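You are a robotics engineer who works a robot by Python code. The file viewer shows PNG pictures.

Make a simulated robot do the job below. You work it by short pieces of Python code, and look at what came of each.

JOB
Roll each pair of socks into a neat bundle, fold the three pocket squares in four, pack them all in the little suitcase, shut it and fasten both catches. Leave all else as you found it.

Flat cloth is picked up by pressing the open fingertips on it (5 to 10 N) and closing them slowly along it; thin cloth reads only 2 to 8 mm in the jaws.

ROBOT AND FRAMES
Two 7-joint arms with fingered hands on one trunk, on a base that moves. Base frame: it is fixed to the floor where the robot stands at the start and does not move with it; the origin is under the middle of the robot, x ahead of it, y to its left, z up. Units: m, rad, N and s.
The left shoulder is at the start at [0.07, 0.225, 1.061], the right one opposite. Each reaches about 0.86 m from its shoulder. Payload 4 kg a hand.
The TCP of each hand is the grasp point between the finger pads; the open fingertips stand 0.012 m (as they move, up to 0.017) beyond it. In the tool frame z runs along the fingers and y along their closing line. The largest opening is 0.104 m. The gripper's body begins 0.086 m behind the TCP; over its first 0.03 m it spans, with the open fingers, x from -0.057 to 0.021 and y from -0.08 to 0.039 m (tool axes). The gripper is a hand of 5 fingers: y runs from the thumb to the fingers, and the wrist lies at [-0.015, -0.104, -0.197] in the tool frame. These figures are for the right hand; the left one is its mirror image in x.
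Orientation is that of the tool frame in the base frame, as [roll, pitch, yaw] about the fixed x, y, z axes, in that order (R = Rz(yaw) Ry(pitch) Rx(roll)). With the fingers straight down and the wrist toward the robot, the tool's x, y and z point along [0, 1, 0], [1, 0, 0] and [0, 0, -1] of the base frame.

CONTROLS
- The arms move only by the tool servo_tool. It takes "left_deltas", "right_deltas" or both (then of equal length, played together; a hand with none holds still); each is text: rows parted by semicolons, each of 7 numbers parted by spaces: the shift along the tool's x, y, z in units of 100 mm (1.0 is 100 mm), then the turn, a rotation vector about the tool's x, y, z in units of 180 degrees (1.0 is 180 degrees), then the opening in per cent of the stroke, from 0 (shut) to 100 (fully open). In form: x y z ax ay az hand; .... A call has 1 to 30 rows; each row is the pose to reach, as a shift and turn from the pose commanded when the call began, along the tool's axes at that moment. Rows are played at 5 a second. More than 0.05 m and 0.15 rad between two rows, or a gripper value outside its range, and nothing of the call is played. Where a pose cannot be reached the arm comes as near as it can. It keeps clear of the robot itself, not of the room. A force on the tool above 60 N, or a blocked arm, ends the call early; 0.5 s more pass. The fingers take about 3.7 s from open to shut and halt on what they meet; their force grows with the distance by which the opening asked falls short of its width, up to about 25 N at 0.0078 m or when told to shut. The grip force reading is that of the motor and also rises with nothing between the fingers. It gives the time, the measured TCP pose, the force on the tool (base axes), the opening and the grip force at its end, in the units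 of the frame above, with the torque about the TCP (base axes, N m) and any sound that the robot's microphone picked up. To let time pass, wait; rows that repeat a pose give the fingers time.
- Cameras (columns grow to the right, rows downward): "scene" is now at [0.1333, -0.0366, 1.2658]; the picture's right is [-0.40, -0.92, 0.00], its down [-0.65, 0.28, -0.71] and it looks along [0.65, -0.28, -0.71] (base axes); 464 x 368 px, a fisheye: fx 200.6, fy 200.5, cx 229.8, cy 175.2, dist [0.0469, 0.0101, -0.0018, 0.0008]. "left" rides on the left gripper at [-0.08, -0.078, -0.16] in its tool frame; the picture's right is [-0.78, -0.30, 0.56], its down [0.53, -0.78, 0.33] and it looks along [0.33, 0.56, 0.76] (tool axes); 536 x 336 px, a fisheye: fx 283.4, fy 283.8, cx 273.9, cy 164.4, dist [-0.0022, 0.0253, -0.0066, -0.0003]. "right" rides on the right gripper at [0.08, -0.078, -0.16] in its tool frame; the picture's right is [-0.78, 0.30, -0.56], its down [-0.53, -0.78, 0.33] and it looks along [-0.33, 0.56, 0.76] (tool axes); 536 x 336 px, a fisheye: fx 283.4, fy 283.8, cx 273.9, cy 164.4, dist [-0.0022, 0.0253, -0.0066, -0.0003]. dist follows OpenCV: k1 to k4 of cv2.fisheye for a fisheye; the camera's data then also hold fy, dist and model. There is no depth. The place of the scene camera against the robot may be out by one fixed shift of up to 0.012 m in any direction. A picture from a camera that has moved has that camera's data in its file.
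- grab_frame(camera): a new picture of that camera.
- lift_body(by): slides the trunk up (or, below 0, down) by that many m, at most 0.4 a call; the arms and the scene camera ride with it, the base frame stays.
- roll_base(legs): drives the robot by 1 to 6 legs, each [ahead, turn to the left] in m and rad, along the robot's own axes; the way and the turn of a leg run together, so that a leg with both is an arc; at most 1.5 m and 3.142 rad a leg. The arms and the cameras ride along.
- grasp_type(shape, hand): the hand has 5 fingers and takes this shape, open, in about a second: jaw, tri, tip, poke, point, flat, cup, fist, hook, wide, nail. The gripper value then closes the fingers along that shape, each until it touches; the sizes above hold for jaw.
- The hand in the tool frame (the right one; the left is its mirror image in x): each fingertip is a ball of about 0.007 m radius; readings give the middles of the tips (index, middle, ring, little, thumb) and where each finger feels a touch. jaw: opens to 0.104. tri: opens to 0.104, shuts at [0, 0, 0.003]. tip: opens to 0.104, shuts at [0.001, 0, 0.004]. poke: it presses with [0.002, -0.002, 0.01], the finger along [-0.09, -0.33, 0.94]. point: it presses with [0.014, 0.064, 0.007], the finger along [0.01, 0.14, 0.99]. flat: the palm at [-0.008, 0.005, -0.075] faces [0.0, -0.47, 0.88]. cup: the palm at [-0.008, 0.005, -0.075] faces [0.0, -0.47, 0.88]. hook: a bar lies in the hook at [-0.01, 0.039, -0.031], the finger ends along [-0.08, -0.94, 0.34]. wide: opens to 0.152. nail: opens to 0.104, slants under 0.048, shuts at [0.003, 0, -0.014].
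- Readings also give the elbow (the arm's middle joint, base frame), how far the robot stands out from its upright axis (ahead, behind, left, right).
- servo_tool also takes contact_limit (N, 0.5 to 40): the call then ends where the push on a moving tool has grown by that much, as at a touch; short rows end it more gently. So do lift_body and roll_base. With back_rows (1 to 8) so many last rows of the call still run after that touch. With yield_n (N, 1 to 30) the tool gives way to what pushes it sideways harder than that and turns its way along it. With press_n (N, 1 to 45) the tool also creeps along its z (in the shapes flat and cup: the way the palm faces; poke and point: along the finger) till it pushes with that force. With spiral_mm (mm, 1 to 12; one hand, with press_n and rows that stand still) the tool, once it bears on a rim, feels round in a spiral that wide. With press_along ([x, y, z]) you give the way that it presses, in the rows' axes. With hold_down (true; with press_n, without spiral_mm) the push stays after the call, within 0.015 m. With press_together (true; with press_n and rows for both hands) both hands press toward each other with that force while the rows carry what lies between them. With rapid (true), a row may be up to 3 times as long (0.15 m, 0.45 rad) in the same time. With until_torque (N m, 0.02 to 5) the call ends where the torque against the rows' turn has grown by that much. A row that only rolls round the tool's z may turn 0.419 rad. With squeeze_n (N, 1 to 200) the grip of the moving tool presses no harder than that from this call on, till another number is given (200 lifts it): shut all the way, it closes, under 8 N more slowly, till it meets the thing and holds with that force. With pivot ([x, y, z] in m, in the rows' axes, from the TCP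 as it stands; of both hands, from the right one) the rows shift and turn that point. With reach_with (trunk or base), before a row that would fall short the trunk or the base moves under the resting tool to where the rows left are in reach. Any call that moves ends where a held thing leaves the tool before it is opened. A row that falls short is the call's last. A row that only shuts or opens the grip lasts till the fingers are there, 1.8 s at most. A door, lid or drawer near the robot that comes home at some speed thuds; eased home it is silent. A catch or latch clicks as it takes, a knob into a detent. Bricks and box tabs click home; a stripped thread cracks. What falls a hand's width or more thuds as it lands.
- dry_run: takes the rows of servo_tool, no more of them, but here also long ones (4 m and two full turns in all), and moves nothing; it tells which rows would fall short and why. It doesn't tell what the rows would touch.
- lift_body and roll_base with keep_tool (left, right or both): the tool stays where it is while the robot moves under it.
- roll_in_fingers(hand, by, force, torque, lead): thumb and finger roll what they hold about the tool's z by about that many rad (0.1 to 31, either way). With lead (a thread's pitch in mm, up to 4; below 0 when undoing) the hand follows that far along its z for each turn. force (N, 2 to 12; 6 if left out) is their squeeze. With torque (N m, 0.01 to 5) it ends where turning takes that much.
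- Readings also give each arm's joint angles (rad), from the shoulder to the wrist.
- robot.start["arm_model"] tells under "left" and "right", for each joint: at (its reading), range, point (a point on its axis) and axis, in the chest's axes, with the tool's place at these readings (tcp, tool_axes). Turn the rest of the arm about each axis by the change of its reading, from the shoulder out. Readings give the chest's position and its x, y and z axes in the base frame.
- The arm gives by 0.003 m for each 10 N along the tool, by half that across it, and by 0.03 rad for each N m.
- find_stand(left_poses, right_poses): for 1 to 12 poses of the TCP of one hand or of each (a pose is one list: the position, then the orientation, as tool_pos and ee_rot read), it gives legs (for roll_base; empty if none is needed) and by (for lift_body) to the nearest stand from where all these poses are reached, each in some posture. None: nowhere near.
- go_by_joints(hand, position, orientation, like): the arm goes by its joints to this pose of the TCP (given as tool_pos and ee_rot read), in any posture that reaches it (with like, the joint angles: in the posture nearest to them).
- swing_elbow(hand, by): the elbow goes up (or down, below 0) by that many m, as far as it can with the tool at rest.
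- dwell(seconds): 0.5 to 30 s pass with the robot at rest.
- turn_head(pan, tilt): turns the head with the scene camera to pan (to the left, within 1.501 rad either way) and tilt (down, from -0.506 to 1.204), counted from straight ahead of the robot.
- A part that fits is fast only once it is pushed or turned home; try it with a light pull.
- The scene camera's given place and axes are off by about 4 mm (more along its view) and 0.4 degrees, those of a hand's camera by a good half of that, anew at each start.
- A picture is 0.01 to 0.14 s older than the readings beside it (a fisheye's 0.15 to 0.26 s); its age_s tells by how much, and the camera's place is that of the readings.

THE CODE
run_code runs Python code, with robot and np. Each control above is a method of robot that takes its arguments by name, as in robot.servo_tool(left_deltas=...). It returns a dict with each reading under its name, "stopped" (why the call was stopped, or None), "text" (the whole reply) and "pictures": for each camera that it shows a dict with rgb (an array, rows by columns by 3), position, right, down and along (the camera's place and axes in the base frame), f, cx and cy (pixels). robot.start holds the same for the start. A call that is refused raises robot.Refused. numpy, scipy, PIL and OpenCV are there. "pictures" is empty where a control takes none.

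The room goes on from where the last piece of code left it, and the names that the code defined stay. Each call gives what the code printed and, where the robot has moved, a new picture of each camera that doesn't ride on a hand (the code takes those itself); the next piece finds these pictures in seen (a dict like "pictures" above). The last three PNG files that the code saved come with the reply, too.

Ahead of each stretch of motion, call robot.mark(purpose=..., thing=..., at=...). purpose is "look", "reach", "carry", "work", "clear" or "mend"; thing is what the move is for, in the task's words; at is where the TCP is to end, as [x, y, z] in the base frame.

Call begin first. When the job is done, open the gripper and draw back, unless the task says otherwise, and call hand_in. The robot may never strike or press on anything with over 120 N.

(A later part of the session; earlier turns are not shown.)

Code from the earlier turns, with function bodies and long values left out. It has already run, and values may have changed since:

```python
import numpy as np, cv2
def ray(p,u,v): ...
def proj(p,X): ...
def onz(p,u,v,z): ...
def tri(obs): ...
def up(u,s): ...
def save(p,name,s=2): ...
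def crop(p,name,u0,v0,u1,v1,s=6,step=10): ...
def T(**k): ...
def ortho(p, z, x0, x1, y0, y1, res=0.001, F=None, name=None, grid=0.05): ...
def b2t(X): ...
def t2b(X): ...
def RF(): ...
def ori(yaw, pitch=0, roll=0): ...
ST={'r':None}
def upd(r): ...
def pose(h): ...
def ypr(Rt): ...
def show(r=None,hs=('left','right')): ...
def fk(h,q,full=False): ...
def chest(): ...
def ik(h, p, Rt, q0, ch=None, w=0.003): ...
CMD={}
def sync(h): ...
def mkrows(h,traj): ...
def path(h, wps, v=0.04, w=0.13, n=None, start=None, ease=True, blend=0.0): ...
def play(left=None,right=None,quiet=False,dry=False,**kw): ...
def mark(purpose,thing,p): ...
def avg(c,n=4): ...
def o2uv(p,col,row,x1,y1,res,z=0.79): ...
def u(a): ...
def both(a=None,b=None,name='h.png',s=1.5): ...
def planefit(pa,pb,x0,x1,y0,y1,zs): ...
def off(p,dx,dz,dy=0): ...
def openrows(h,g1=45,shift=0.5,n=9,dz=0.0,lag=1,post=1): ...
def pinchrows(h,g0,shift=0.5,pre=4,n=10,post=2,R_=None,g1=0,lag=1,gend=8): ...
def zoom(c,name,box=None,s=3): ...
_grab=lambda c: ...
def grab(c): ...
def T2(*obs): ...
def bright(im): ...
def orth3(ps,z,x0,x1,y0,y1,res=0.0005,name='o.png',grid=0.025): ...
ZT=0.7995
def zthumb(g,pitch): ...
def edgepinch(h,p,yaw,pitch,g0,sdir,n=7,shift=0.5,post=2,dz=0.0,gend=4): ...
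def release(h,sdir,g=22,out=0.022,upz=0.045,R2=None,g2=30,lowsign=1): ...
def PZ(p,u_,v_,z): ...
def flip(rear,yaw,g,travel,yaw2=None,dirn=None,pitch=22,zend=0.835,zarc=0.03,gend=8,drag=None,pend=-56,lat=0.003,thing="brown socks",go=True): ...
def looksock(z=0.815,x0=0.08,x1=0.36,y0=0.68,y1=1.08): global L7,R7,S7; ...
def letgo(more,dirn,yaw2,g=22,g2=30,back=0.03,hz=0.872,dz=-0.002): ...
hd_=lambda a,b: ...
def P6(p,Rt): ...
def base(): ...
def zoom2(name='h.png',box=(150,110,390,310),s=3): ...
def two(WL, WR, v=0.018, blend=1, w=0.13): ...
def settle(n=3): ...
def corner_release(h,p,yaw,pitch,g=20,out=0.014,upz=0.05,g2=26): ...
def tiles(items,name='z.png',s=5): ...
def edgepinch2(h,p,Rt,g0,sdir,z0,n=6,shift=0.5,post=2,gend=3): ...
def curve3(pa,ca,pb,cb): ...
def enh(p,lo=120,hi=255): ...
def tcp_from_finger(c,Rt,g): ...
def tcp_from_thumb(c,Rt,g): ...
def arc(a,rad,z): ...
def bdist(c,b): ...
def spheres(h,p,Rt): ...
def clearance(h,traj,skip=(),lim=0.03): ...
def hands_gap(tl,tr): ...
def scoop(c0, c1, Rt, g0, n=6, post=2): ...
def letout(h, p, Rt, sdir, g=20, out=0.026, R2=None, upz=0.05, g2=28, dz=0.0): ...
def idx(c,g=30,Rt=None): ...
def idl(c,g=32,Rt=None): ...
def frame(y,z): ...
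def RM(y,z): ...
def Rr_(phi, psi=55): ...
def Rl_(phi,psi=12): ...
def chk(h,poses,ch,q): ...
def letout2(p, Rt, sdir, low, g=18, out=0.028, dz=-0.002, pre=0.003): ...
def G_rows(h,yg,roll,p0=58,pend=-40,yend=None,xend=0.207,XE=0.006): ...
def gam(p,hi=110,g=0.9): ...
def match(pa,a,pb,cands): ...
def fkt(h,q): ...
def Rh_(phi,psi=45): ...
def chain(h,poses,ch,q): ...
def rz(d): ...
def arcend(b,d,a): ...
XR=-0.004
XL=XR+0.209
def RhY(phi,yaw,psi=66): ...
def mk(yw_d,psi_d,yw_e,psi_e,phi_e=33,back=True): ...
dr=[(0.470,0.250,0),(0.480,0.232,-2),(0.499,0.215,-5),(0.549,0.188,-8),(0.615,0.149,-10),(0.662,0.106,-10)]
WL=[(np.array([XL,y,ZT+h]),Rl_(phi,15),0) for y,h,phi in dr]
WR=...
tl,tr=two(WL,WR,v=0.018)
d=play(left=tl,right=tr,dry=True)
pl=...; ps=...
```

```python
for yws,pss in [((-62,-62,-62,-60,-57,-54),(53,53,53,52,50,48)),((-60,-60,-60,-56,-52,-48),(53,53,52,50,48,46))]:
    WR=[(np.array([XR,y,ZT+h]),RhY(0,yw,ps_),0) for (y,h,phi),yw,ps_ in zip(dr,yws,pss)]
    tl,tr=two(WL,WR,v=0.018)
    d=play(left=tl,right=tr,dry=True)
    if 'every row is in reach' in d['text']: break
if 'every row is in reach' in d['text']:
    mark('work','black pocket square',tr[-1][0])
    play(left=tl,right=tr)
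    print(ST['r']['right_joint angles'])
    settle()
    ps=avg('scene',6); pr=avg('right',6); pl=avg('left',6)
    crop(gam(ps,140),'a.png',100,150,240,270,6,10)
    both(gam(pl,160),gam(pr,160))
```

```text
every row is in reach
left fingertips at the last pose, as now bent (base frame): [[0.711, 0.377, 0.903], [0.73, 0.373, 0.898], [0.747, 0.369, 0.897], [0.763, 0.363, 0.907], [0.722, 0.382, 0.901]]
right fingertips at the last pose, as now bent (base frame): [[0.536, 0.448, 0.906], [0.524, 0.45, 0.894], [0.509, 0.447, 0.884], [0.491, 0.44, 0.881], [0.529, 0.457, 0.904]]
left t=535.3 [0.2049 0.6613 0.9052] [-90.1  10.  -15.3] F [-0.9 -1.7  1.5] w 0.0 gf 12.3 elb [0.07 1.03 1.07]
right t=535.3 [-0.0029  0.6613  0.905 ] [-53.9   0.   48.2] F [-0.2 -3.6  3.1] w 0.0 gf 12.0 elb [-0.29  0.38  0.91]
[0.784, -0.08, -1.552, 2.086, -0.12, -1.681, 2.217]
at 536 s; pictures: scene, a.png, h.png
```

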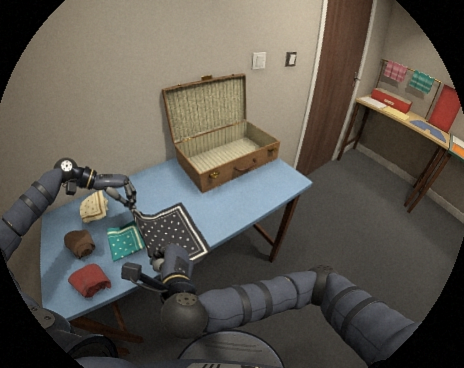

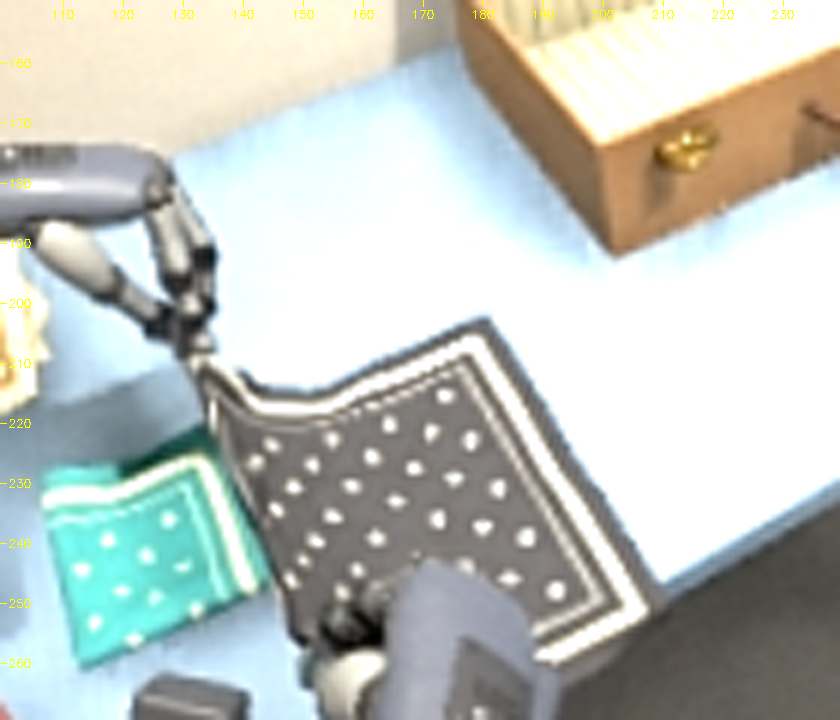

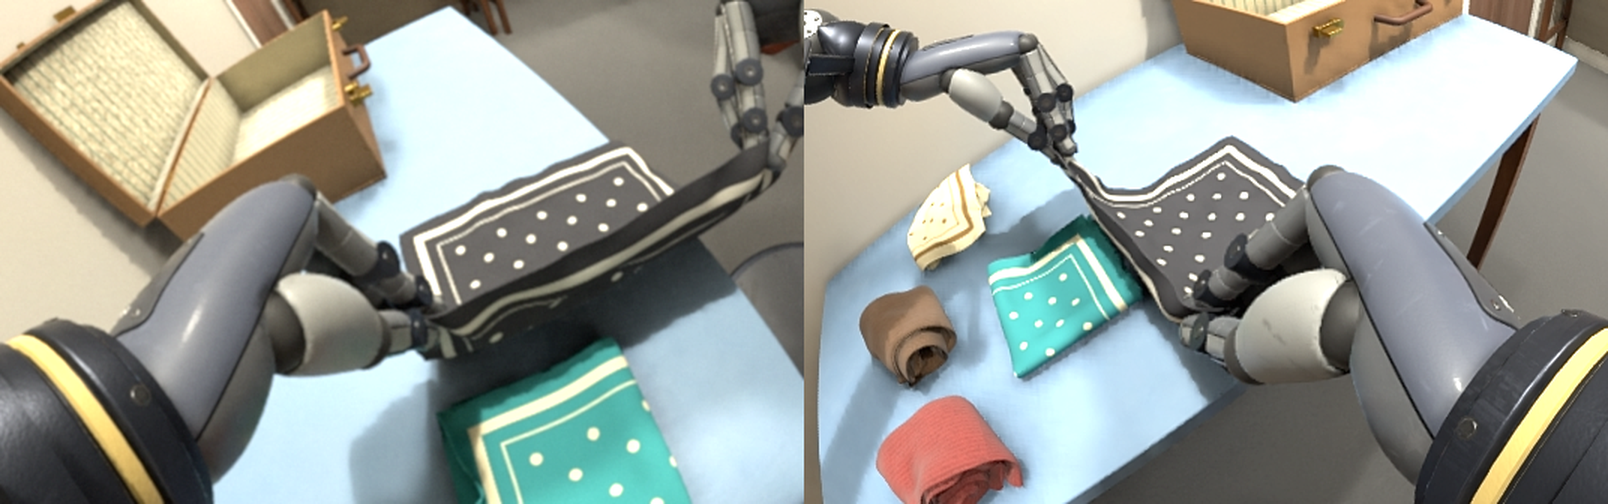

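```python
T2((pl,266.7,156.7),(pr,284.7,91.3),(ps,180.5,202.5))
T2((pl,266.7,156.7),(pr,284.7,91.3))
PZ(pl,266.7,156.7,0.802); PZ(pr,284.7,91.3,0.802)
PZ(pl,422,94.7,0.800); PZ(pl,406,95,0.802)
orth3([gam(pl,160),gam(pr,160),gam(ps,160)],0.802,-0.05,0.27,0.46,0.70,res=0.0005)
```

```text
[0.2186 0.5007 0.8066] [0.0012 0.0028 0.0025]
[0.2204 0.4979 0.8053] [0.0014 0.0014]
[0.2205 0.4965 0.802 ]
[0.2259 0.4939 0.802 ]
[-0.0089  0.5161  0.8   ]
[0.011  0.5054 0.802 ]
at 536 s; pictures: o.png
```

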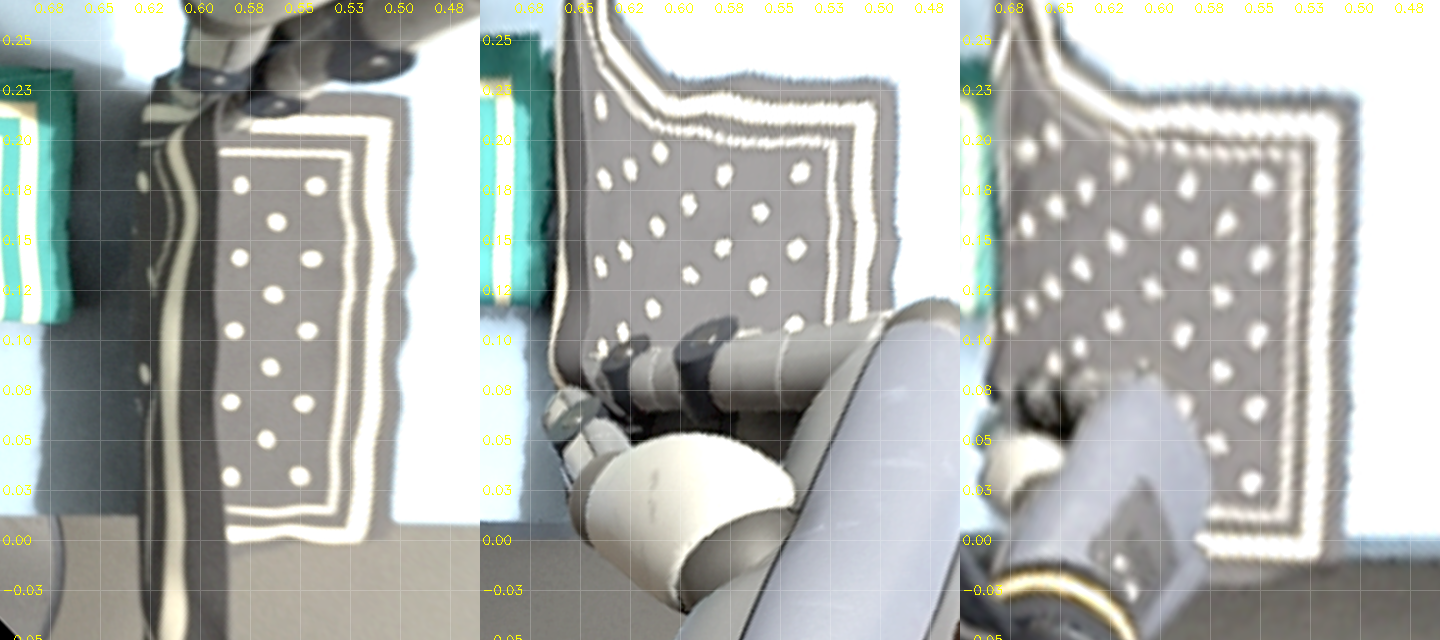

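```python
yL,yR=0.508,0.520; xL,xR=0.210,0.001
fb=[(0.125,0.096,0,0.1),(0.080,0.071,14,0.4),(0.040,0.046,27,0.8),(0.0,0.0225,33,1.0)]
WL=[(np.array([XL+(xL-XL)*s,yL+0.006*(1-s)+y,ZT+h]),Rl_(phi*0.9,15),0) for y,h,phi,s in fb]
WR=[(np.array([XR+(xR-XR)*s,yR-0.006*(1-s)+y,ZT+h]),RhY(phi,-54+(-85+54)*s,48+(64-48)*s),0) for y,h,phi,s in fb]
tl,tr=two(WL,WR,v=0.018)
lo_l=letout2(*WL[-1][:2],np.array([0,-1.,0]),'finger',out=0.022)
lo_r=letout2(*WR[-1][:2],np.array([0,-1.,0]),'finger',out=0.028)
for a in lo_l: print(a[0].round(4),a[2])
for a in lo_r: print(a[0].round(4),a[2])
print(len(tl))
clearance('left',tl); clearance('left',lo_l); clearance('right',tr); clearance('right',lo_r)
d=play(left=tl+lo_l,right=tr+lo_r,dry=True)
```

```text
Traceback (most recent call last):
  File "code226", line 6, in <module>
    lo_l=letout2(*WL[-1][:2],np.array([0,-1.,0]),'finger',out=0.022)
  File "code148", line 7, in letout2
    t.append((f_(c+u(sdir)*o+Z*dz,Rt,max(1,g*f-6) if f<1 else g),Rt,g*f))
                   ~^^^^^^
  File "code10", line 2, in u
    def u(a): return np.array([np.cos(np.radians(a)),np.sin(np.radians(a)),0.])
                     ~~~~~~~~^^^^^^^^^^^^^^^^^^^^^^^^^^^^^^^^^^^^^^^^^^^^^^^^^^
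ValueError: setting an array element with a sequence. The requested array has an inhomogeneous shape after 1 dimensions. The detected shape was (3,) + inhomogeneous part.
at 536 s; pictures: none, as the robot has not moved
```

```python
lo_l=letout2(*WL[-1][:2],-90,'finger',out=0.022)
lo_r=letout2(*WR[-1][:2],-90,'finger',out=0.028)
for a in lo_l: print(a[0].round(4),a[2])
for a in lo_r: print(a[0].round(4),a[2])
print(len(tl))
clearance('left',tl); clearance('left',lo_l); clearance('right',tr); clearance('right',lo_r)
d=play(left=tl+lo_l,right=tr+lo_r,dry=True)
```

```text
[0.21   0.5059 0.8205] 8.1
[0.21   0.5067 0.8212] 10.799999999999999
[0.21   0.5076 0.8226] 16.2
[0.21   0.5061 0.8246] 18
[0.21   0.4971 0.8246] 18
[0.21   0.4911 0.8246] 18
[0.0009 0.5179 0.8206] 8.1
[8.000e-04 5.186e-01 8.214e-01] 10.799999999999999
[6.000e-04 5.194e-01 8.229e-01] 16.2
[3.000e-04 5.178e-01 8.251e-01] 18
[3.000e-04 5.088e-01 8.251e-01] 18
[3.000e-04 4.968e-01 8.251e-01] 18
11
left clear {('knI', 'case'): (np.float64(0.018), 10), ('knL', 'case'): (np.float64(0.025), 10)}
left clear {('knI', 'case'): (np.float64(0.001), 5), ('knL', 'case'): (np.float64(0.008), 5), ('palm', 'case'): (np.float64(0.023), 5)}
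right clear {}
right clear {}
every row is in reach
left fingertips at the last pose, as now bent (base frame): [[0.657, 0.218, 0.82], [0.677, 0.216, 0.817], [0.694, 0.212, 0.817], [0.708, 0.2, 0.825], [0.668, 0.222, 0.823]]
right fingertips at the last pose, as now bent (base frame): [[0.479, 0.287, 0.825], [0.475, 0.301, 0.815], [0.466, 0.312, 0.804], [0.45, 0.319, 0.796], [0.478, 0.298, 0.827]]
at 536 s; pictures: scene
```

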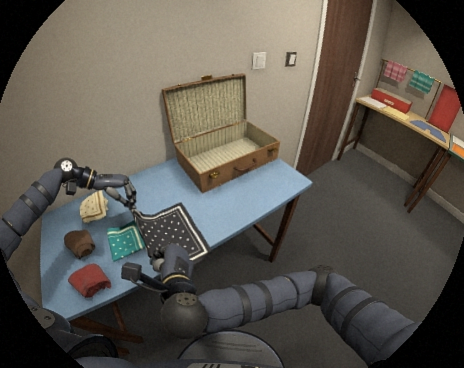

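```python
fb=[(0.125,0.096,0,0.1),(0.080,0.071,14,0.4),(0.040,0.046,27,0.8),(0.0,0.0225,33,1.0)]
WL=[(np.array([XL+(xL-XL)*s,yL+0.006*(1-s)+y,ZT+h]),Rl_(phi*0.72,15),0) for y,h,phi,s in fb]
WR=[(np.array([XR+(xR-XR)*s,yR-0.006*(1-s)+y,ZT+h+0.006*s]),RhY(phi*1.1,-54+(-84+54)*s,48+(56-48)*s),0) for y,h,phi,s in fb]
tl,tr=two(WL,WR,v=0.018)
lo_l=letout2(*WL[-1][:2],-55,'finger',out=0.024)
lo_r=letout2(*WR[-1][:2],-130,'finger',out=0.032)
clearance('left',tl); clearance('left',lo_l); clearance('right',tr); clearance('right',lo_r)
d=play(left=tl+lo_l,right=tr+lo_r,dry=True)
if 'every row is in reach' in d['text']:
    mark('work','black pocket square',tr[-1][0])
    play(left=tl,right=tr)
    settle()
    ps=avg('scene',6); pr=avg('right',6); pl=avg('left',6)
    crop(gam(ps,140),'a.png',130,160,240,270,7,10)
    both(gam(pl,160),gam(pr,160))
```

```text
left clear {('knI', 'case'): (np.float64(0.025), 10), ('knL', 'case'): (np.float64(0.03), 10)}
left clear {('knI', 'case'): (np.float64(0.011), 5), ('knL', 'case'): (np.float64(0.016), 5)}
right clear {}
right clear {}
every row is in reach
left fingertips at the last pose, as now bent (base frame): [[0.672, 0.215, 0.819], [0.693, 0.213, 0.816], [0.71, 0.209, 0.816], [0.724, 0.198, 0.824], [0.684, 0.22, 0.821]]
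right fingertips at the last pose, as now bent (base frame): [[0.46, 0.299, 0.83], [0.454, 0.313, 0.822], [0.442, 0.324, 0.813], [0.425, 0.33, 0.807], [0.458, 0.31, 0.833]]
left t=538.2 [0.2101 0.5072 0.8213] [-90.1 -23.8 -15.2] F [ 0.6 -1.5  0.8] w 0.0 gf 11.7 elb [0.11 0.79 1.02]
right t=538.2 [0.0018 0.5193 0.8277] [-84.3 -36.2  55.8] F [ 0.7 -4.8  3.2] w 0.0 gf 11.9 elb [-0.41  0.36  0.86]
at 538 s; pictures: scene, a.png, h.png
```

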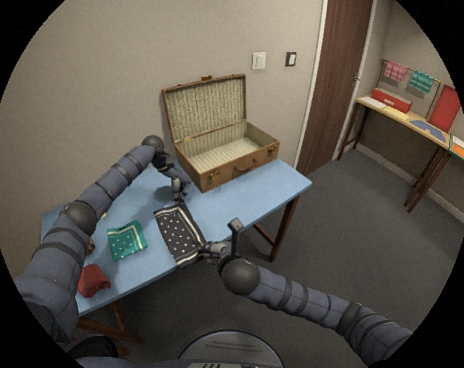

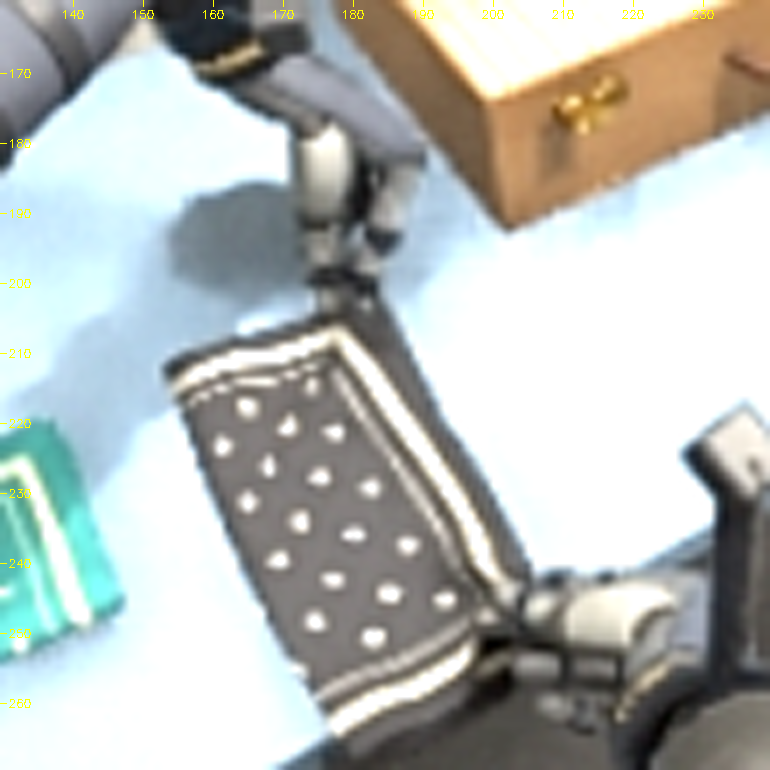

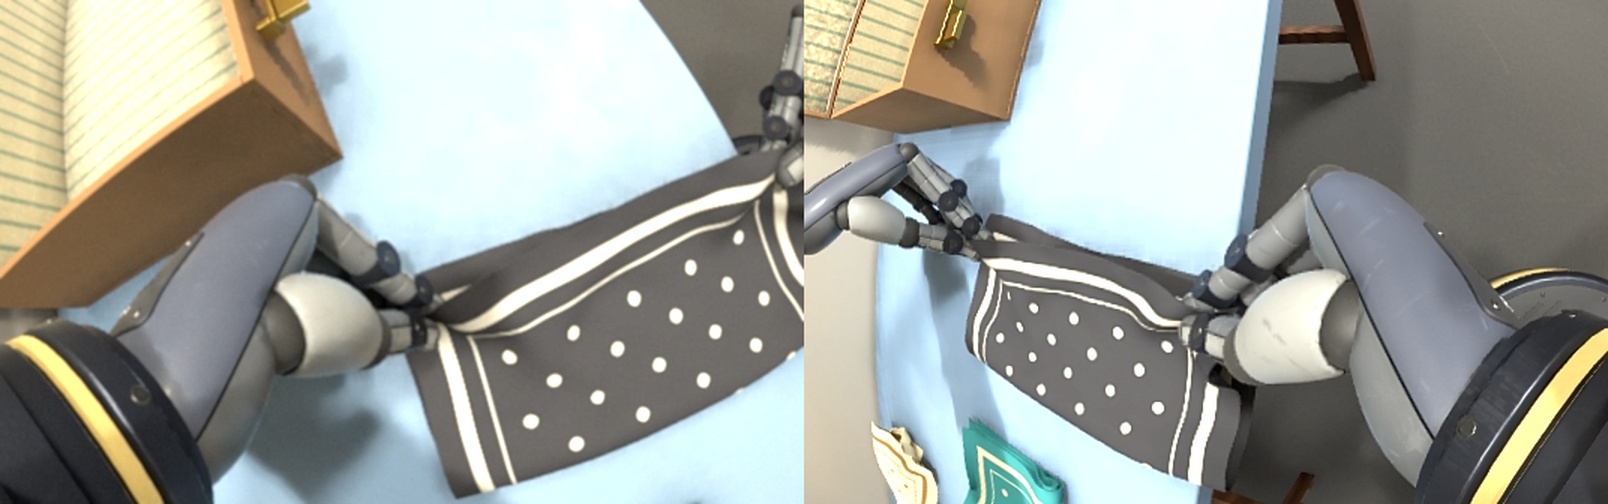

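```python
pl2,Rl2,_=lo_l[-1]; pr2,Rr2,_=lo_r[-1]
upL=path('left',[(pl2+[0.008,0.0,0.045],Rl2,22),(np.array([0.24,0.60,0.97]),ori(-75,0,-5),25),(np.array([0.22,0.74,1.02]),ori(-60,8,0),25)],v=0.035,start=lo_l[-1],blend=1)
upR=path('right',[(pr2+[-0.025,-0.01,0.02],Rr2,24),(np.array([-0.075,0.50,0.90]),ori(-45,10,42),30)],n=len(upL),start=lo_r[-1],blend=1)
tl=lo_l+upL; tr=lo_r+upR
clearance('left',tl); clearance('right',tr); print(len(tl),len(tr), max((tr[k+1][1]*tr[k][1].inv()).magnitude() for k in range(len(tr)-1)))
d=play(left=tl,right=tr,dry=True)
if 'every row is in reach' in d['text']:
    mark('clear','black pocket square',tr[-1][0])
    play(left=tl,right=tr)
    print(ST['r']['right_joint angles'])
    settle()
    ps=avg('scene',6); pr=avg('right',6); pl=avg('left',6)
    orth3([gam(pl,160),gam(pr,160),gam(ps,160)],0.804,-0.05,0.27,0.46,0.70,res=0.0005)
    both(gam(pl,160),gam(pr,160))
```

```text
left clear {('knI', 'case'): (np.float64(0.011), 5), ('knL', 'case'): (np.float64(0.016), 5)}
right clear {}
17 17 0.12147389382251463
every row is in reach
left fingertips at the last pose, as now bent (base frame): [[0.756, 0.44, 1.015], [0.775, 0.447, 1.015], [0.791, 0.452, 1.018], [0.805, 0.454, 1.032], [0.763, 0.45, 1.015]]
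right fingertips at the last pose, as now bent (base frame): [[0.413, 0.323, 0.901], [0.401, 0.32, 0.889], [0.386, 0.313, 0.881], [0.37, 0.303, 0.88], [0.405, 0.33, 0.898]]
left t=542.0 [0.2205 0.7399 1.0194] [-60.2   7.9   0.1] F [ 0.6 -2.3 -0.8] w 0.0243 gf 0.1 elb [-0.02  1.11  1.22]
right t=542.0 [-0.0743  0.4987  0.8992] [-45.1  10.   42.1] F [ 0.4 -3.5  2. ] w 0.0293 gf 0.0 elb [-0.45  0.24  0.94]
[0.805, 0.564, -1.428, 2.426, -0.03, -1.325, 1.953]
at 542 s; pictures: scene, o.png, h.png
```

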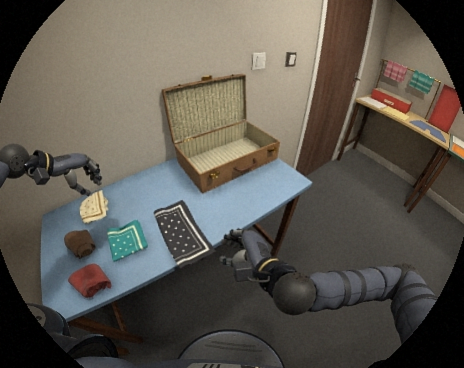

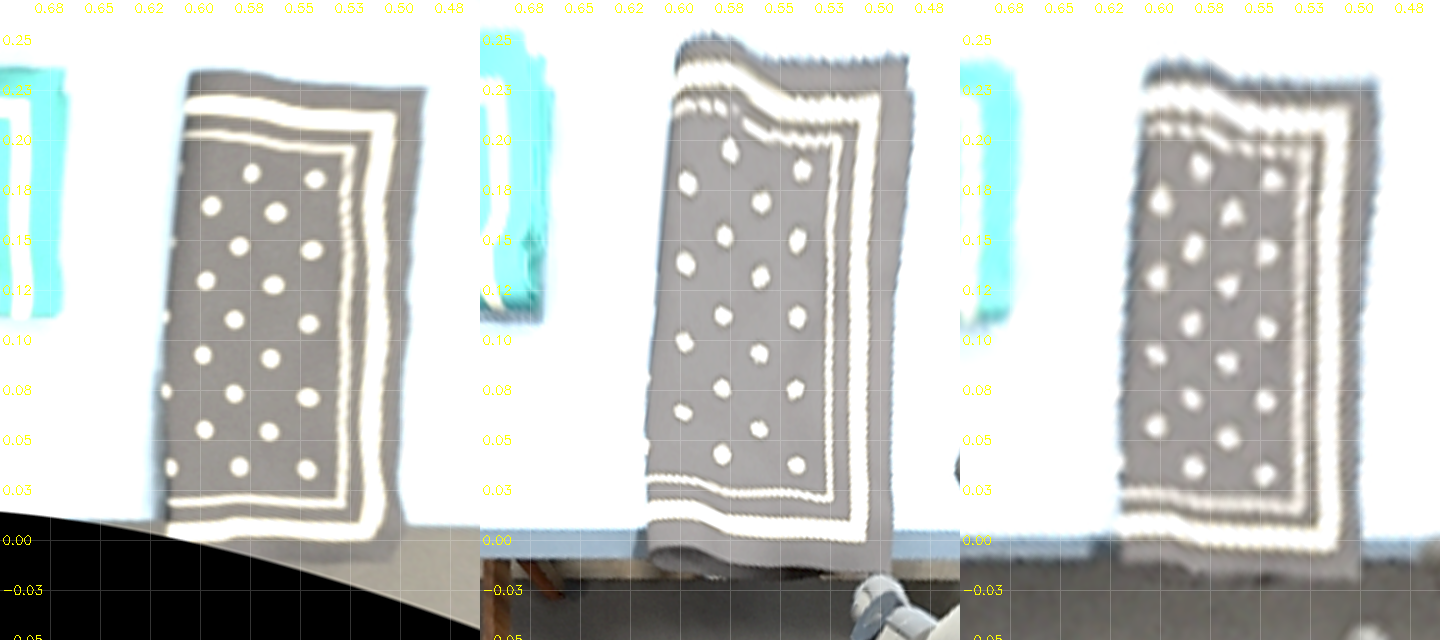

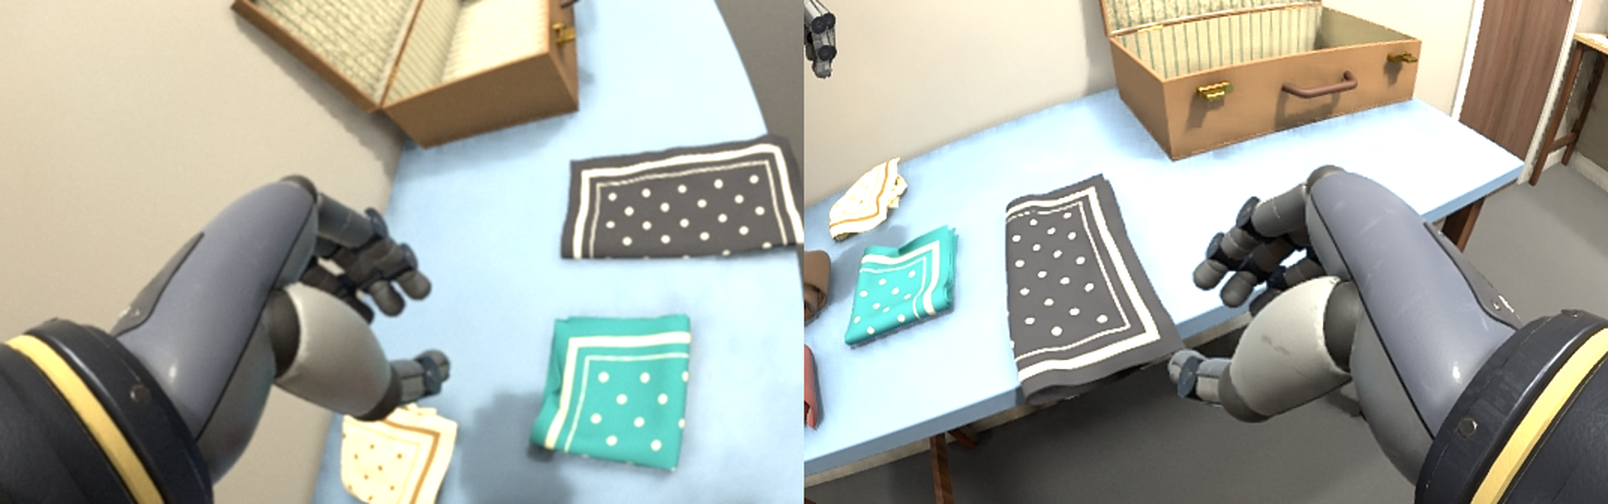

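```python
app,close,fl,end=G_rows('right',0.560,18,yend=0.549,xend=0.209)
for nm,tt in (('app',app),('close',close),('fl',fl)):
    print(nm)
    for a in tt: print('  ',a[0].round(4),np.round(ypr(a[1]),0),a[2])
print(end)
crop(gam(pr,160),'c.png',120,200,270,290,7,10)
```

```text
app
   [-0.03   0.565  0.87 ] [18. 40.  9.] 46
   [-0.024   0.5591  0.8045] [ 0. 58. 18.] 48
   [0.01   0.5591 0.8005] [ 0. 58. 18.] 48
close
   [0.0103 0.5591 0.806 ] [ 0. 58. 18.] 43
   [0.0089 0.5591 0.8088] [ 0. 58. 18.] 38
   [0.0075 0.5591 0.8116] [ 0. 58. 18.] 33
   [0.0061 0.5591 0.8134] [ 0. 58. 18.] 28
   [0.0048 0.5591 0.8152] [ 0. 58. 18.] 23
   [0.0034 0.5591 0.816 ] [ 0. 58. 18.] 18
   [0.002  0.5591 0.8158] [ 0. 58. 18.] 13
   [6.000e-04 5.591e-01 8.146e-01] [ 0. 58. 18.] 8
   [-8.000e-04  5.591e-01  8.129e-01] [ 0. 58. 18.] 3
   [-0.0016  0.5591  0.8121] [ 0. 58. 18.] 0
   [-0.0016  0.5591  0.8121] [ 0. 58. 18.] 0
   [-0.0016  0.5591  0.8121] [ 0. 58. 18.] 0
fl
   [0.012  0.5593 0.845 ] [ 0. 40. 18.] 0
   [0.06   0.5567 0.882 ] [ 0. 12. 18.] 0
   [0.13   0.5529 0.882 ] [  0. -16.  18.] 0
   [0.182 0.55  0.858] [ -0. -34.  18.] 0
[(array([0.209, 0.549, 0.829]), Rotation.from_matrix(array([[ 1.98632295e-01,  7.66044443e-01, -6.11327345e-01],
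                            [ 9.51056516e-01, -6.93889390e-17,  3.09016994e-01],
                            [ 2.36720751e-01, -6.42787610e-01, -7.28551559e-01]])), 0)]
at 542 s; pictures: c.png
```

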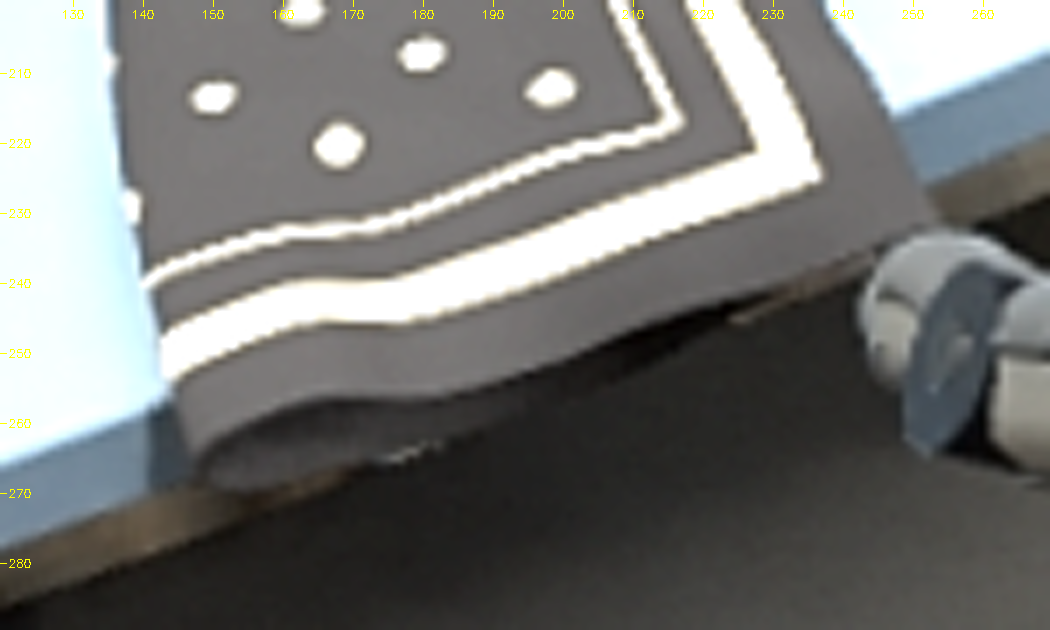

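```python
pr=avg('right',12); ps=avg('scene',12)
crop(gam(pr,70),'c.png',130,215,260,285,8,10)
crop(gam(ps,90),'a.png',165,235,220,275,16,5)
print(b2t(pr['position']))
for uv in ((178,264),(150,268),(222,246),(200,251),(253,232),(170,256)):
    for xx in (0.003,-0.012):
        o=b2t(pr['position']); X=b2t(np.array(pr['position'])+ray(pr,*uv)*0.3); t=(xx-o[0])/(X[0]-o[0]); print(uv,xx,(o+(X-o)*t).round(3))
```

```text
[-0.18215176  0.54027377  1.0557    ]
Traceback (most recent call last):
  File "code231", line 7, in <module>
    o=b2t(pr['position']); X=b2t(np.array(pr['position'])+ray(pr,*uv)*0.3); t=(xx-o[0])/(X[0]-o[0]); print(uv,xx,(o+(X-o)*t).round(3))
                                                          ~~~~~~~~~~~^~~~
TypeError: can't multiply sequence by non-int of type 'float'
at 542 s; pictures: c.png, a.png
```

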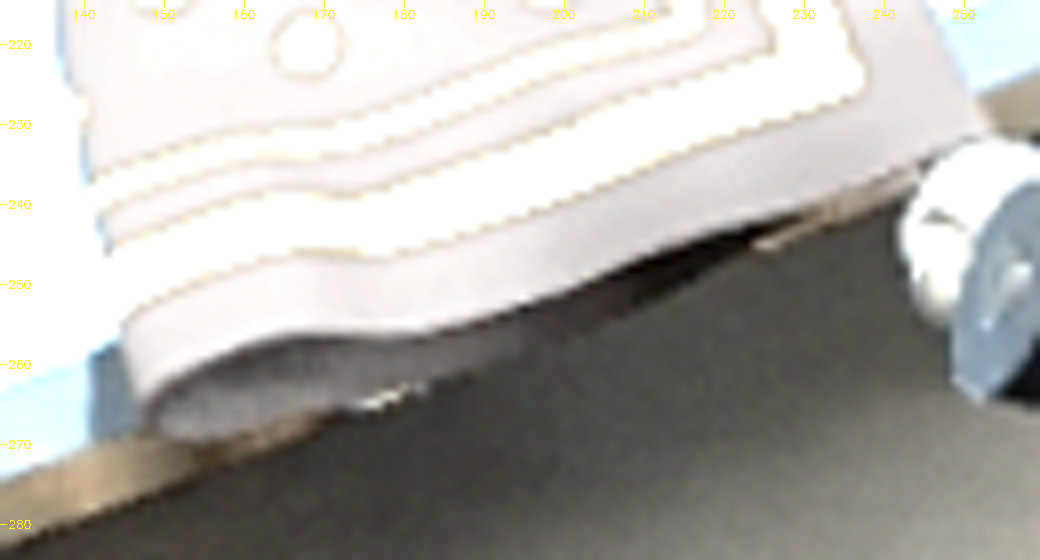

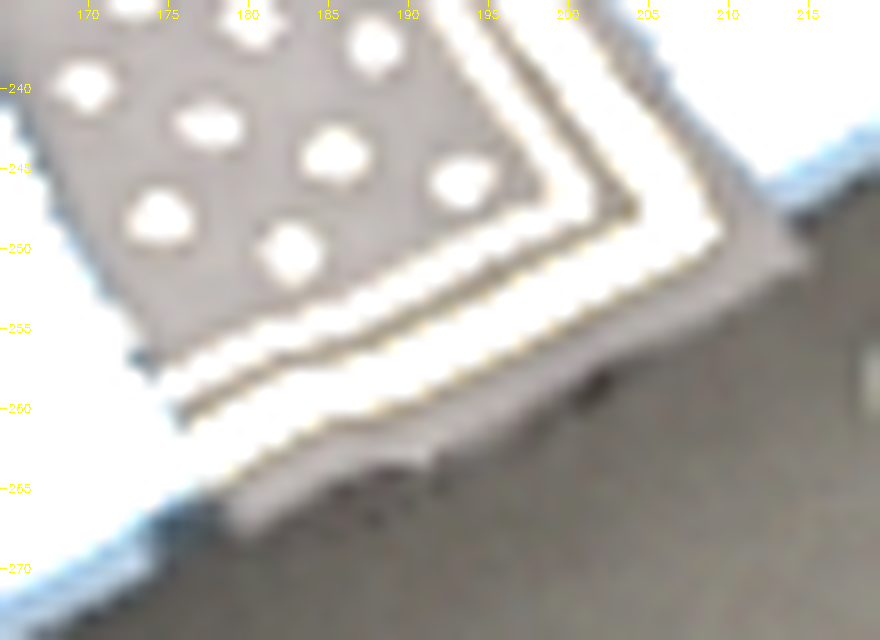

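```python
A=[(np.array([-0.06,0.54,0.85]),ori(-12,42,26),44),(np.array([-0.03,0.559,0.803]),app[1][1],48),(app[2][0]+[0,0,-0.002],app[2][1],48)]
t1=path('right',A,v=0.025,blend=1)
endp=(np.array([0.209,0.549,0.829]),ori(0,-50,16),0)
t3=path('right',fl+[endp],v=0.03,w=0.135,start=close[-1],blend=1)
print(len(t1),len(t3))
chk('right',[(p,R_) for p,R_,g in t1[::3]+[close[-1]]+t3[::3]+[t3[-1]]],(*base(),1.14),np.array(ST['r']['right_joint angles']))
d=play(right=t1+close[-1:]+t3,dry=True)
clearance('right',t1+close+t3)
```

```text
11 15
right [-0.074  0.504  0.895] err 0.0 0.0 [ 0.8   0.57 -1.46  2.42 -0.09 -1.28  1.93] [-0.45  0.24  0.94]
right [-0.066  0.524  0.87 ] err 0.0 0.0 [ 0.78  0.61 -1.61  2.32 -0.44 -0.99  1.84] [-0.46  0.24  0.94]
right [-0.052  0.545  0.837] err 0.0 0.0 [ 0.73  0.59 -1.68  2.12 -0.91 -0.7   1.93] [-0.47  0.25  0.93]
right [-0.001  0.559  0.8  ] err 0.0 0.0 [ 0.77  0.42 -1.79  1.77 -1.43 -0.71  2.36] [-0.42  0.28  0.92]
right [-0.002  0.559  0.812] err 0.0 0.0 [ 0.78  0.43 -1.78  1.81 -1.39 -0.71  2.32] [-0.42  0.27  0.92]
right [0.002 0.559 0.82 ] err 0.0 0.0 [ 0.83  0.44 -1.78  1.87 -1.18 -0.68  2.19] [-0.41  0.26  0.93]
right [0.028 0.558 0.857] err 0.0 0.0 [ 1.38  0.29 -1.98  1.99 -0.21 -0.75  1.97] [-0.31  0.24  1.07]
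right [0.072 0.556 0.881] err 0.0001 0.0 [ 1.93 -0.07 -2.25  1.72  0.6  -0.34  2.05] [-0.24  0.32  1.25]
right [0.13  0.553 0.879] err 0.0001 0.001 [ 1.52 -0.19 -1.69  1.03  1.63 -0.99  0.62] [-0.2   0.35  1.12]
right [0.19  0.55  0.849] err 0.0645 0.159 [ 1.42 -0.38 -1.57  0.57  1.67 -1.28  0.41] [-0.18  0.41  1.09]
right [0.209 0.549 0.829] err 0.1048 0.26 [ 1.39 -0.38 -1.57  0.55  1.67 -1.36  0.43] [-0.18  0.41  1.09]
right hand would fall short: row 23, 24, 25, 26, 27 (row 23: the arm would meet the robot's body; short by 0.004 m and 0.017 rad; no clear posture reaches the last pose from here; with reach_with the robot looks for a place from which the rows are in reach)
right fingertips at the last pose, as now bent (base frame): [[0.702, 0.273, 0.81], [0.693, 0.259, 0.807], [0.686, 0.243, 0.805], [0.687, 0.224, 0.809], [0.672, 0.278, 0.844]]
right clear {}
at 542 s; pictures: scene
```

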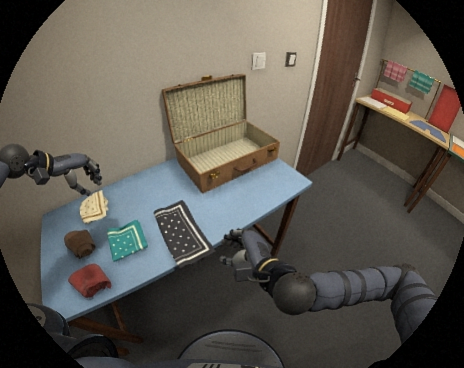

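```python
ql=np.array(ST['r']['left_joint angles']); print(ql)
for roll in (-18,-28):
    appL,closeL,flL,endL=G_rows('left',0.560,roll,yend=0.549,xend=0.209)
    A=[(np.array([0.02,0.62,0.94]),ori(-25,25,-8),44),appL[0],appL[1],appL[2],closeL[-1]]+flL+[(np.array([0.209,0.549,0.829]),ori(0,-50,-16),0)]
    chk('left',[(p,R_) for p,R_,g in A],(*base(),1.14),ql)
    T1=path('left',A,v=0.045,w=0.145,ease=False)
    T1=T1[::2]+[T1[-1]]
    TR=path('right',[(np.array([-0.08,0.25,0.98]),ori(-20,10,30),30)],n=5)
    TR+= [TR[-1]]*(len(T1)-len(TR))
    d=play(left=T1,right=TR,dry=True); print(len(T1))
```

```text
[ 0.771  1.894 -0.759  2.056  1.859 -0.717 -0.094]
left [0.02 0.62 0.94] err 0.0874 0.116 [ 0.34  0.53 -0.77  2.49 -0.34 -1.85  1.06] [-0.01  0.88  0.87]
left [-0.03   0.565  0.87 ] err 0.0 0.0 [ 0.13  0.54 -1.24  2.46 -1.1  -1.76  1.33] [-0.06  0.92  0.85]
left [-0.024  0.561  0.804] err 0.0 0.0 [ 0.12  0.45 -1.36  1.97 -1.48 -1.86  1.72] [-0.08  0.9   0.84]
left [0.01  0.561 0.8  ] err 0.0 0.0 [ 0.15  0.5  -1.31  1.97 -1.4  -1.81  1.77] [-0.06  0.91  0.85]
left [-0.002  0.561  0.812] err 0.0 0.0 [ 0.14  0.49 -1.33  2.   -1.43 -1.83  1.72] [-0.06  0.91  0.84]
left [0.012 0.559 0.845] err 0.0 0.0 [ 0.17  0.51 -1.18  2.29 -1.08 -1.84  1.57] [-0.05  0.91  0.85]
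left [0.06  0.557 0.882] err 0.0 0.0 [ 0.27  0.47 -0.65  2.45 -0.28 -1.93  1.37] [-0.03  0.88  0.86]
left [0.13  0.553 0.882] err 0.0 0.0 [ 0.43  0.44 -0.2   2.12  0.4  -1.99  1.26] [0.01 0.84 0.88]
left [0.182 0.55  0.858] err 0.0 0.0 [ 0.56  0.42 -0.07  1.71  0.61 -1.98  1.13] [0.03 0.82 0.89]
left [0.209 0.549 0.829] err 0.0 0.0 [ 0.7   0.4  -0.06  1.29  0.71 -1.99  1.  ] [0.05 0.79 0.92]
left hand would fall short: row 2, 3, 4, 5, 6, 7, 8, 9, 10 (row 2: joint 4 at its end (1 is at the shoulder); short by 0.027 m and 0.07 rad; another posture of the arm reaches the last pose; with reach_with the robot looks for a place from which the rows are in reach)
left fingertips at the last pose, as now bent (base frame): [[0.695, 0.261, 0.812], [0.697, 0.278, 0.809], [0.703, 0.294, 0.807], [0.715, 0.308, 0.811], [0.672, 0.276, 0.843]]
right fingertips at the last pose, as now bent (base frame): [[0.335, 0.082, 0.983], [0.326, 0.07, 0.975], [0.316, 0.057, 0.969], [0.305, 0.041, 0.973], [0.297, 0.107, 0.973]]
14
left [0.02 0.62 0.94] err 0.0874 0.116 [ 0.34  0.53 -0.77  2.49 -0.34 -1.85  1.06] [-0.01  0.88  0.87]
left [-0.03   0.565  0.87 ] err 0.0 0.0 [ 0.09  0.61 -1.22  2.48 -1.08 -1.67  1.43] [-0.05  0.94  0.86]
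left [-0.024  0.561  0.804] err 0.0 0.0 [ 0.09  0.55 -1.36  2.01 -1.5  -1.73  1.89] [-0.07  0.93  0.85]
left [0.01  0.561 0.8  ] err 0.0 0.0 [ 0.12  0.6  -1.32  2.   -1.43 -1.69  1.94] [-0.05  0.94  0.86]
left [-0.001  0.561  0.812] err 0.0 0.0 [ 0.11  0.59 -1.33  2.04 -1.46 -1.7   1.89] [-0.05  0.94  0.86]
left [0.012 0.559 0.845] err 0.0 0.0 [ 0.14  0.63 -1.2   2.32 -1.08 -1.7   1.77] [-0.04  0.94  0.87]
left [0.06  0.557 0.882] err 0.0022 0.002 [ 0.26  0.68 -0.72  2.49 -0.18 -1.74  1.68] [0.   0.93 0.89]
left [0.13  0.553 0.882] err 0.0 0.0 [ 0.36  0.67 -0.26  2.19  0.59 -1.72  1.53] [0.02 0.91 0.9 ]
left [0.182 0.55  0.858] err 0.0 0.0 [ 0.47  0.62 -0.16  1.79  0.85 -1.72  1.36] [0.04 0.88 0.91]
left [0.209 0.549 0.829] err 0.0 0.0 [ 0.72  0.54 -0.27  1.29  0.94 -1.88  1.11] [0.07 0.83 0.94]
left hand would fall short: row 2, 3, 4, 5, 6, 7, 8, 9, 10 (row 2: joint 4 at its end (1 is at the shoulder); short by 0.03 m and 0.087 rad; another posture of the arm reaches the last pose; with reach_with the robot looks for a place from which the rows are in reach)
left fingertips at the last pose, as now bent (base frame): [[0.695, 0.261, 0.812], [0.697, 0.278, 0.809], [0.703, 0.294, 0.807], [0.715, 0.308, 0.811], [0.672, 0.276, 0.843]]
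right fingertips at the last pose, as now bent (base frame): [[0.335, 0.082, 0.983], [0.326, 0.07, 0.975], [0.316, 0.057, 0.969], [0.305, 0.041, 0.973], [0.297, 0.107, 0.973]]
14
at 542 s; pictures: scene
```

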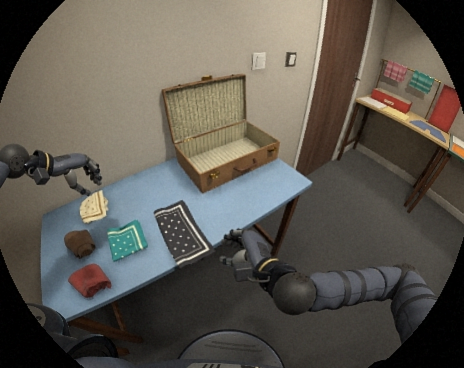

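```python
b=base()
for hd in (0.0,0.1,0.2):
    ch=(b[0],b[1],hd,1.14)
    print(hd)
    chk('right',[(p,R_) for p,R_,g in [A_ for A_ in (app[0],app[1],close[-1],*fl,endp)]],ch,np.array([0.5,0.5,-1.3,2.3,-0.8,-1.3,1.9]))
    chk('left',[pose('left')],ch,ql)
```

```text
0.0
right [-0.03   0.565  0.87 ] err 0.0132 0.026 [ 0.42  1.33 -1.45  2.49 -1.03 -0.85  1.98] [-0.28  0.18  1.05]
right [-0.024  0.559  0.804] err 0.0 0.0 [ 0.24  1.05 -1.53  2.15 -1.55 -1.26  2.25] [-0.28  0.22  0.96]
right [-0.002  0.559  0.812] err 0.0 0.0 [ 0.28  1.05 -1.5   2.15 -1.5  -1.22  2.25] [-0.27  0.22  0.97]
right [0.012 0.559 0.845] err 0.0 0.0 [ 0.46  1.17 -1.46  2.43 -0.9  -1.08  1.99] [-0.26  0.2   1.01]
right [0.06  0.557 0.882] err 0.0001 0.0 [ 0.95  1.17 -1.32  2.42  0.37 -1.04  1.54] [-0.2   0.2   1.06]
right [0.13  0.553 0.882] err 0.0 0.0 [ 1.14  0.91 -1.19  1.89  1.18 -1.25  1.08] [-0.12  0.24  1.06]
right [0.182 0.55  0.858] err 0.0 0.0 [ 1.21  0.64 -1.18  1.33  1.41 -1.45  0.8 ] [-0.07  0.31  1.05]
right [0.209 0.549 0.829] err 0.0001 0.0 [ 1.28  0.32 -1.21  0.65  1.47 -1.64  0.49] [-0.02  0.41  1.06]
left [0.22  0.74  1.019] err 0.0001 0.0 [ 1.43  0.49 -1.16  1.46  1.51 -1.11 -0.14] [-0.03  1.08  1.11]
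0.1
right [-0.03   0.565  0.87 ] err 0.0191 0.041 [ 0.36  1.42 -1.51  2.49 -1.19 -0.96  2.13] [-0.25  0.18  1.08]
right [-0.024  0.559  0.804] err 0.0 0.0 [ 0.19  1.1  -1.56  2.17 -1.57 -1.39  2.26] [-0.24  0.22  0.98]
right [-0.002  0.559  0.812] err 0.0 0.0 [ 0.23  1.11 -1.53  2.18 -1.51 -1.34  2.27] [-0.24  0.22  0.98]
right [0.012 0.559 0.845] err 0.0 0.0 [ 0.37  1.27 -1.46  2.46 -0.98 -1.17  2.08] [-0.23  0.2   1.03]
right [0.06  0.557 0.882] err 0.0001 0.0 [ 0.84  1.33 -1.25  2.48  0.32 -1.01  1.62] [-0.19  0.2   1.08]
right [0.13  0.553 0.882] err 0.0 0.0 [ 1.07  1.06 -1.12  1.97  1.19 -1.23  1.11] [-0.12  0.24  1.06]
right [0.182 0.55  0.858] err 0.0 0.0 [ 1.14  0.81 -1.13  1.45  1.42 -1.44  0.84] [-0.06  0.3   1.05]
right [0.209 0.549 0.829] err 0.0001 0.0 [ 1.22  0.53 -1.17  0.87  1.48 -1.64  0.59] [-0.01  0.38  1.05]
left [0.22  0.74  1.019] err 0.0001 0.0 [ 1.46  0.34 -1.19  1.34  1.53 -1.1  -0.21] [-0.04  1.07  1.11]
0.2
right [-0.03   0.565  0.87 ] err 0.0225 0.051 [ 0.3   1.5  -1.58  2.49 -1.32 -1.1   2.24] [-0.2   0.19  1.1 ]
right [-0.024  0.559  0.804] err 0.0 0.0 [ 0.15  1.15 -1.6   2.18 -1.58 -1.53  2.28] [-0.2   0.23  0.99]
right [-0.002  0.559  0.812] err 0.0 0.0 [ 0.19  1.17 -1.57  2.19 -1.53 -1.48  2.29] [-0.2   0.23  0.99]
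right [0.012 0.559 0.845] err 0.0 0.0 [ 0.31  1.36 -1.49  2.49 -1.06 -1.27  2.18] [-0.19  0.21  1.06]
right [0.06  0.557 0.882] err 0.0128 0.019 [ 0.74  1.49 -1.2   2.49  0.27 -0.91  1.72] [-0.18  0.2   1.11]
right [0.13  0.553 0.882] err 0.0001 0.0 [ 0.99  1.23 -1.07  2.05  1.21 -1.18  1.14] [-0.11  0.23  1.08]
right [0.182 0.55  0.858] err 0.0 0.0 [ 1.08  0.97 -1.08  1.55  1.44 -1.42  0.88] [-0.05  0.29  1.05]
right [0.209 0.549 0.829] err 0.0 0.0 [ 1.16  0.71 -1.13  1.03  1.51 -1.63  0.65] [-0.    0.36  1.04]
left [0.22  0.74  1.019] err 0.0001 0.0 [ 1.48  0.18 -1.21  1.2   1.57 -1.1  -0.29] [-0.06  1.06  1.12]
at 542 s; pictures: none, as the robot has not moved
```

```python
mark('reach','black pocket square',np.array([-0.01,0.79,0.90]))
r=upd(robot.roll_base(legs=[[0.0,0.05-b[2]]],keep_tool='left')); sync('left'); sync('right'); print(r['stopped']); show(); print(base(),chest()[0]); print(ST['r']['right_joint angles'])
pR,RR=CMD['right'][:2]
A=[(np.array([-0.035,0.67,0.845]),ori(0,40,27),44),(np.array([-0.036,0.575,0.805]),app[1][1],48),(np.array([-0.024,0.559,0.8015]),app[1][1],48)]
t1=path('right',A,v=0.03,blend=1)
t3=path('right',fl+[endp],v=0.03,w=0.135,start=close[-1],blend=1)
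d=play(right=t1+[app[2]]+close[-1:]+t3+[(endp[0]+[0.03,0,0],endp[1],20)],dry=True); print(len(t1))
clearance('right',t1+close+t3)
```

```text
None
left t=549.1 [0.2206 0.7448 1.019 ] [-59.4   8.2  -0.2] F [-0.1 -1.   1. ] w 0.0243 gf 0.1 elb [-0.04  1.05  1.06]
right t=549.1 [-0.0145  0.7926  0.8994] [ 0.5 10.  42. ] F [ 1.2 -0.5  0.9] w 0.0293 gf 0.1 elb [-0.09  0.35  0.94]
[-0.3957  0.7174  0.057 ] [0.1791 0.6399 1.1424]
[0.806, 0.562, -1.429, 2.426, -0.028, -1.33, 1.953]
every row is in reach
right fingertips at the last pose, as now bent (base frame): [[0.729, 0.264, 0.81], [0.72, 0.25, 0.807], [0.713, 0.234, 0.806], [0.714, 0.215, 0.809], [0.699, 0.269, 0.845]]
10
right clear {}
at 549 s; pictures: scene
```

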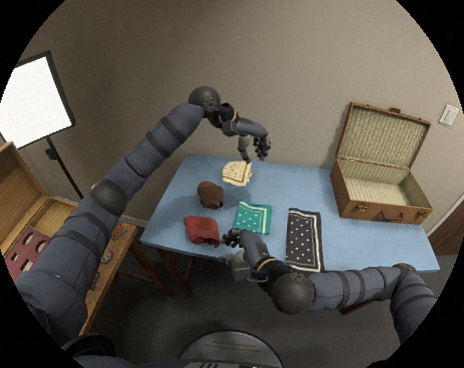

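```python
mark('reach','black pocket square',t1[-1][0])
play(right=t1)
settle()
ps=avg('scene',6); pr=avg('right',8)
save(gam(pr,130),'b.png',2)
crop(gam(ps,130),'a.png',265,195,345,300,7,10)
```

```text
right t=552.2 [-0.0247  0.5603  0.8012] [-0.  57.9 18.1] F [ 2.9 -2.7  2.6] w 0.0486 gf 0.0 elb [-0.22  0.22  0.98]
at 552 s; pictures: scene, b.png, a.png
```

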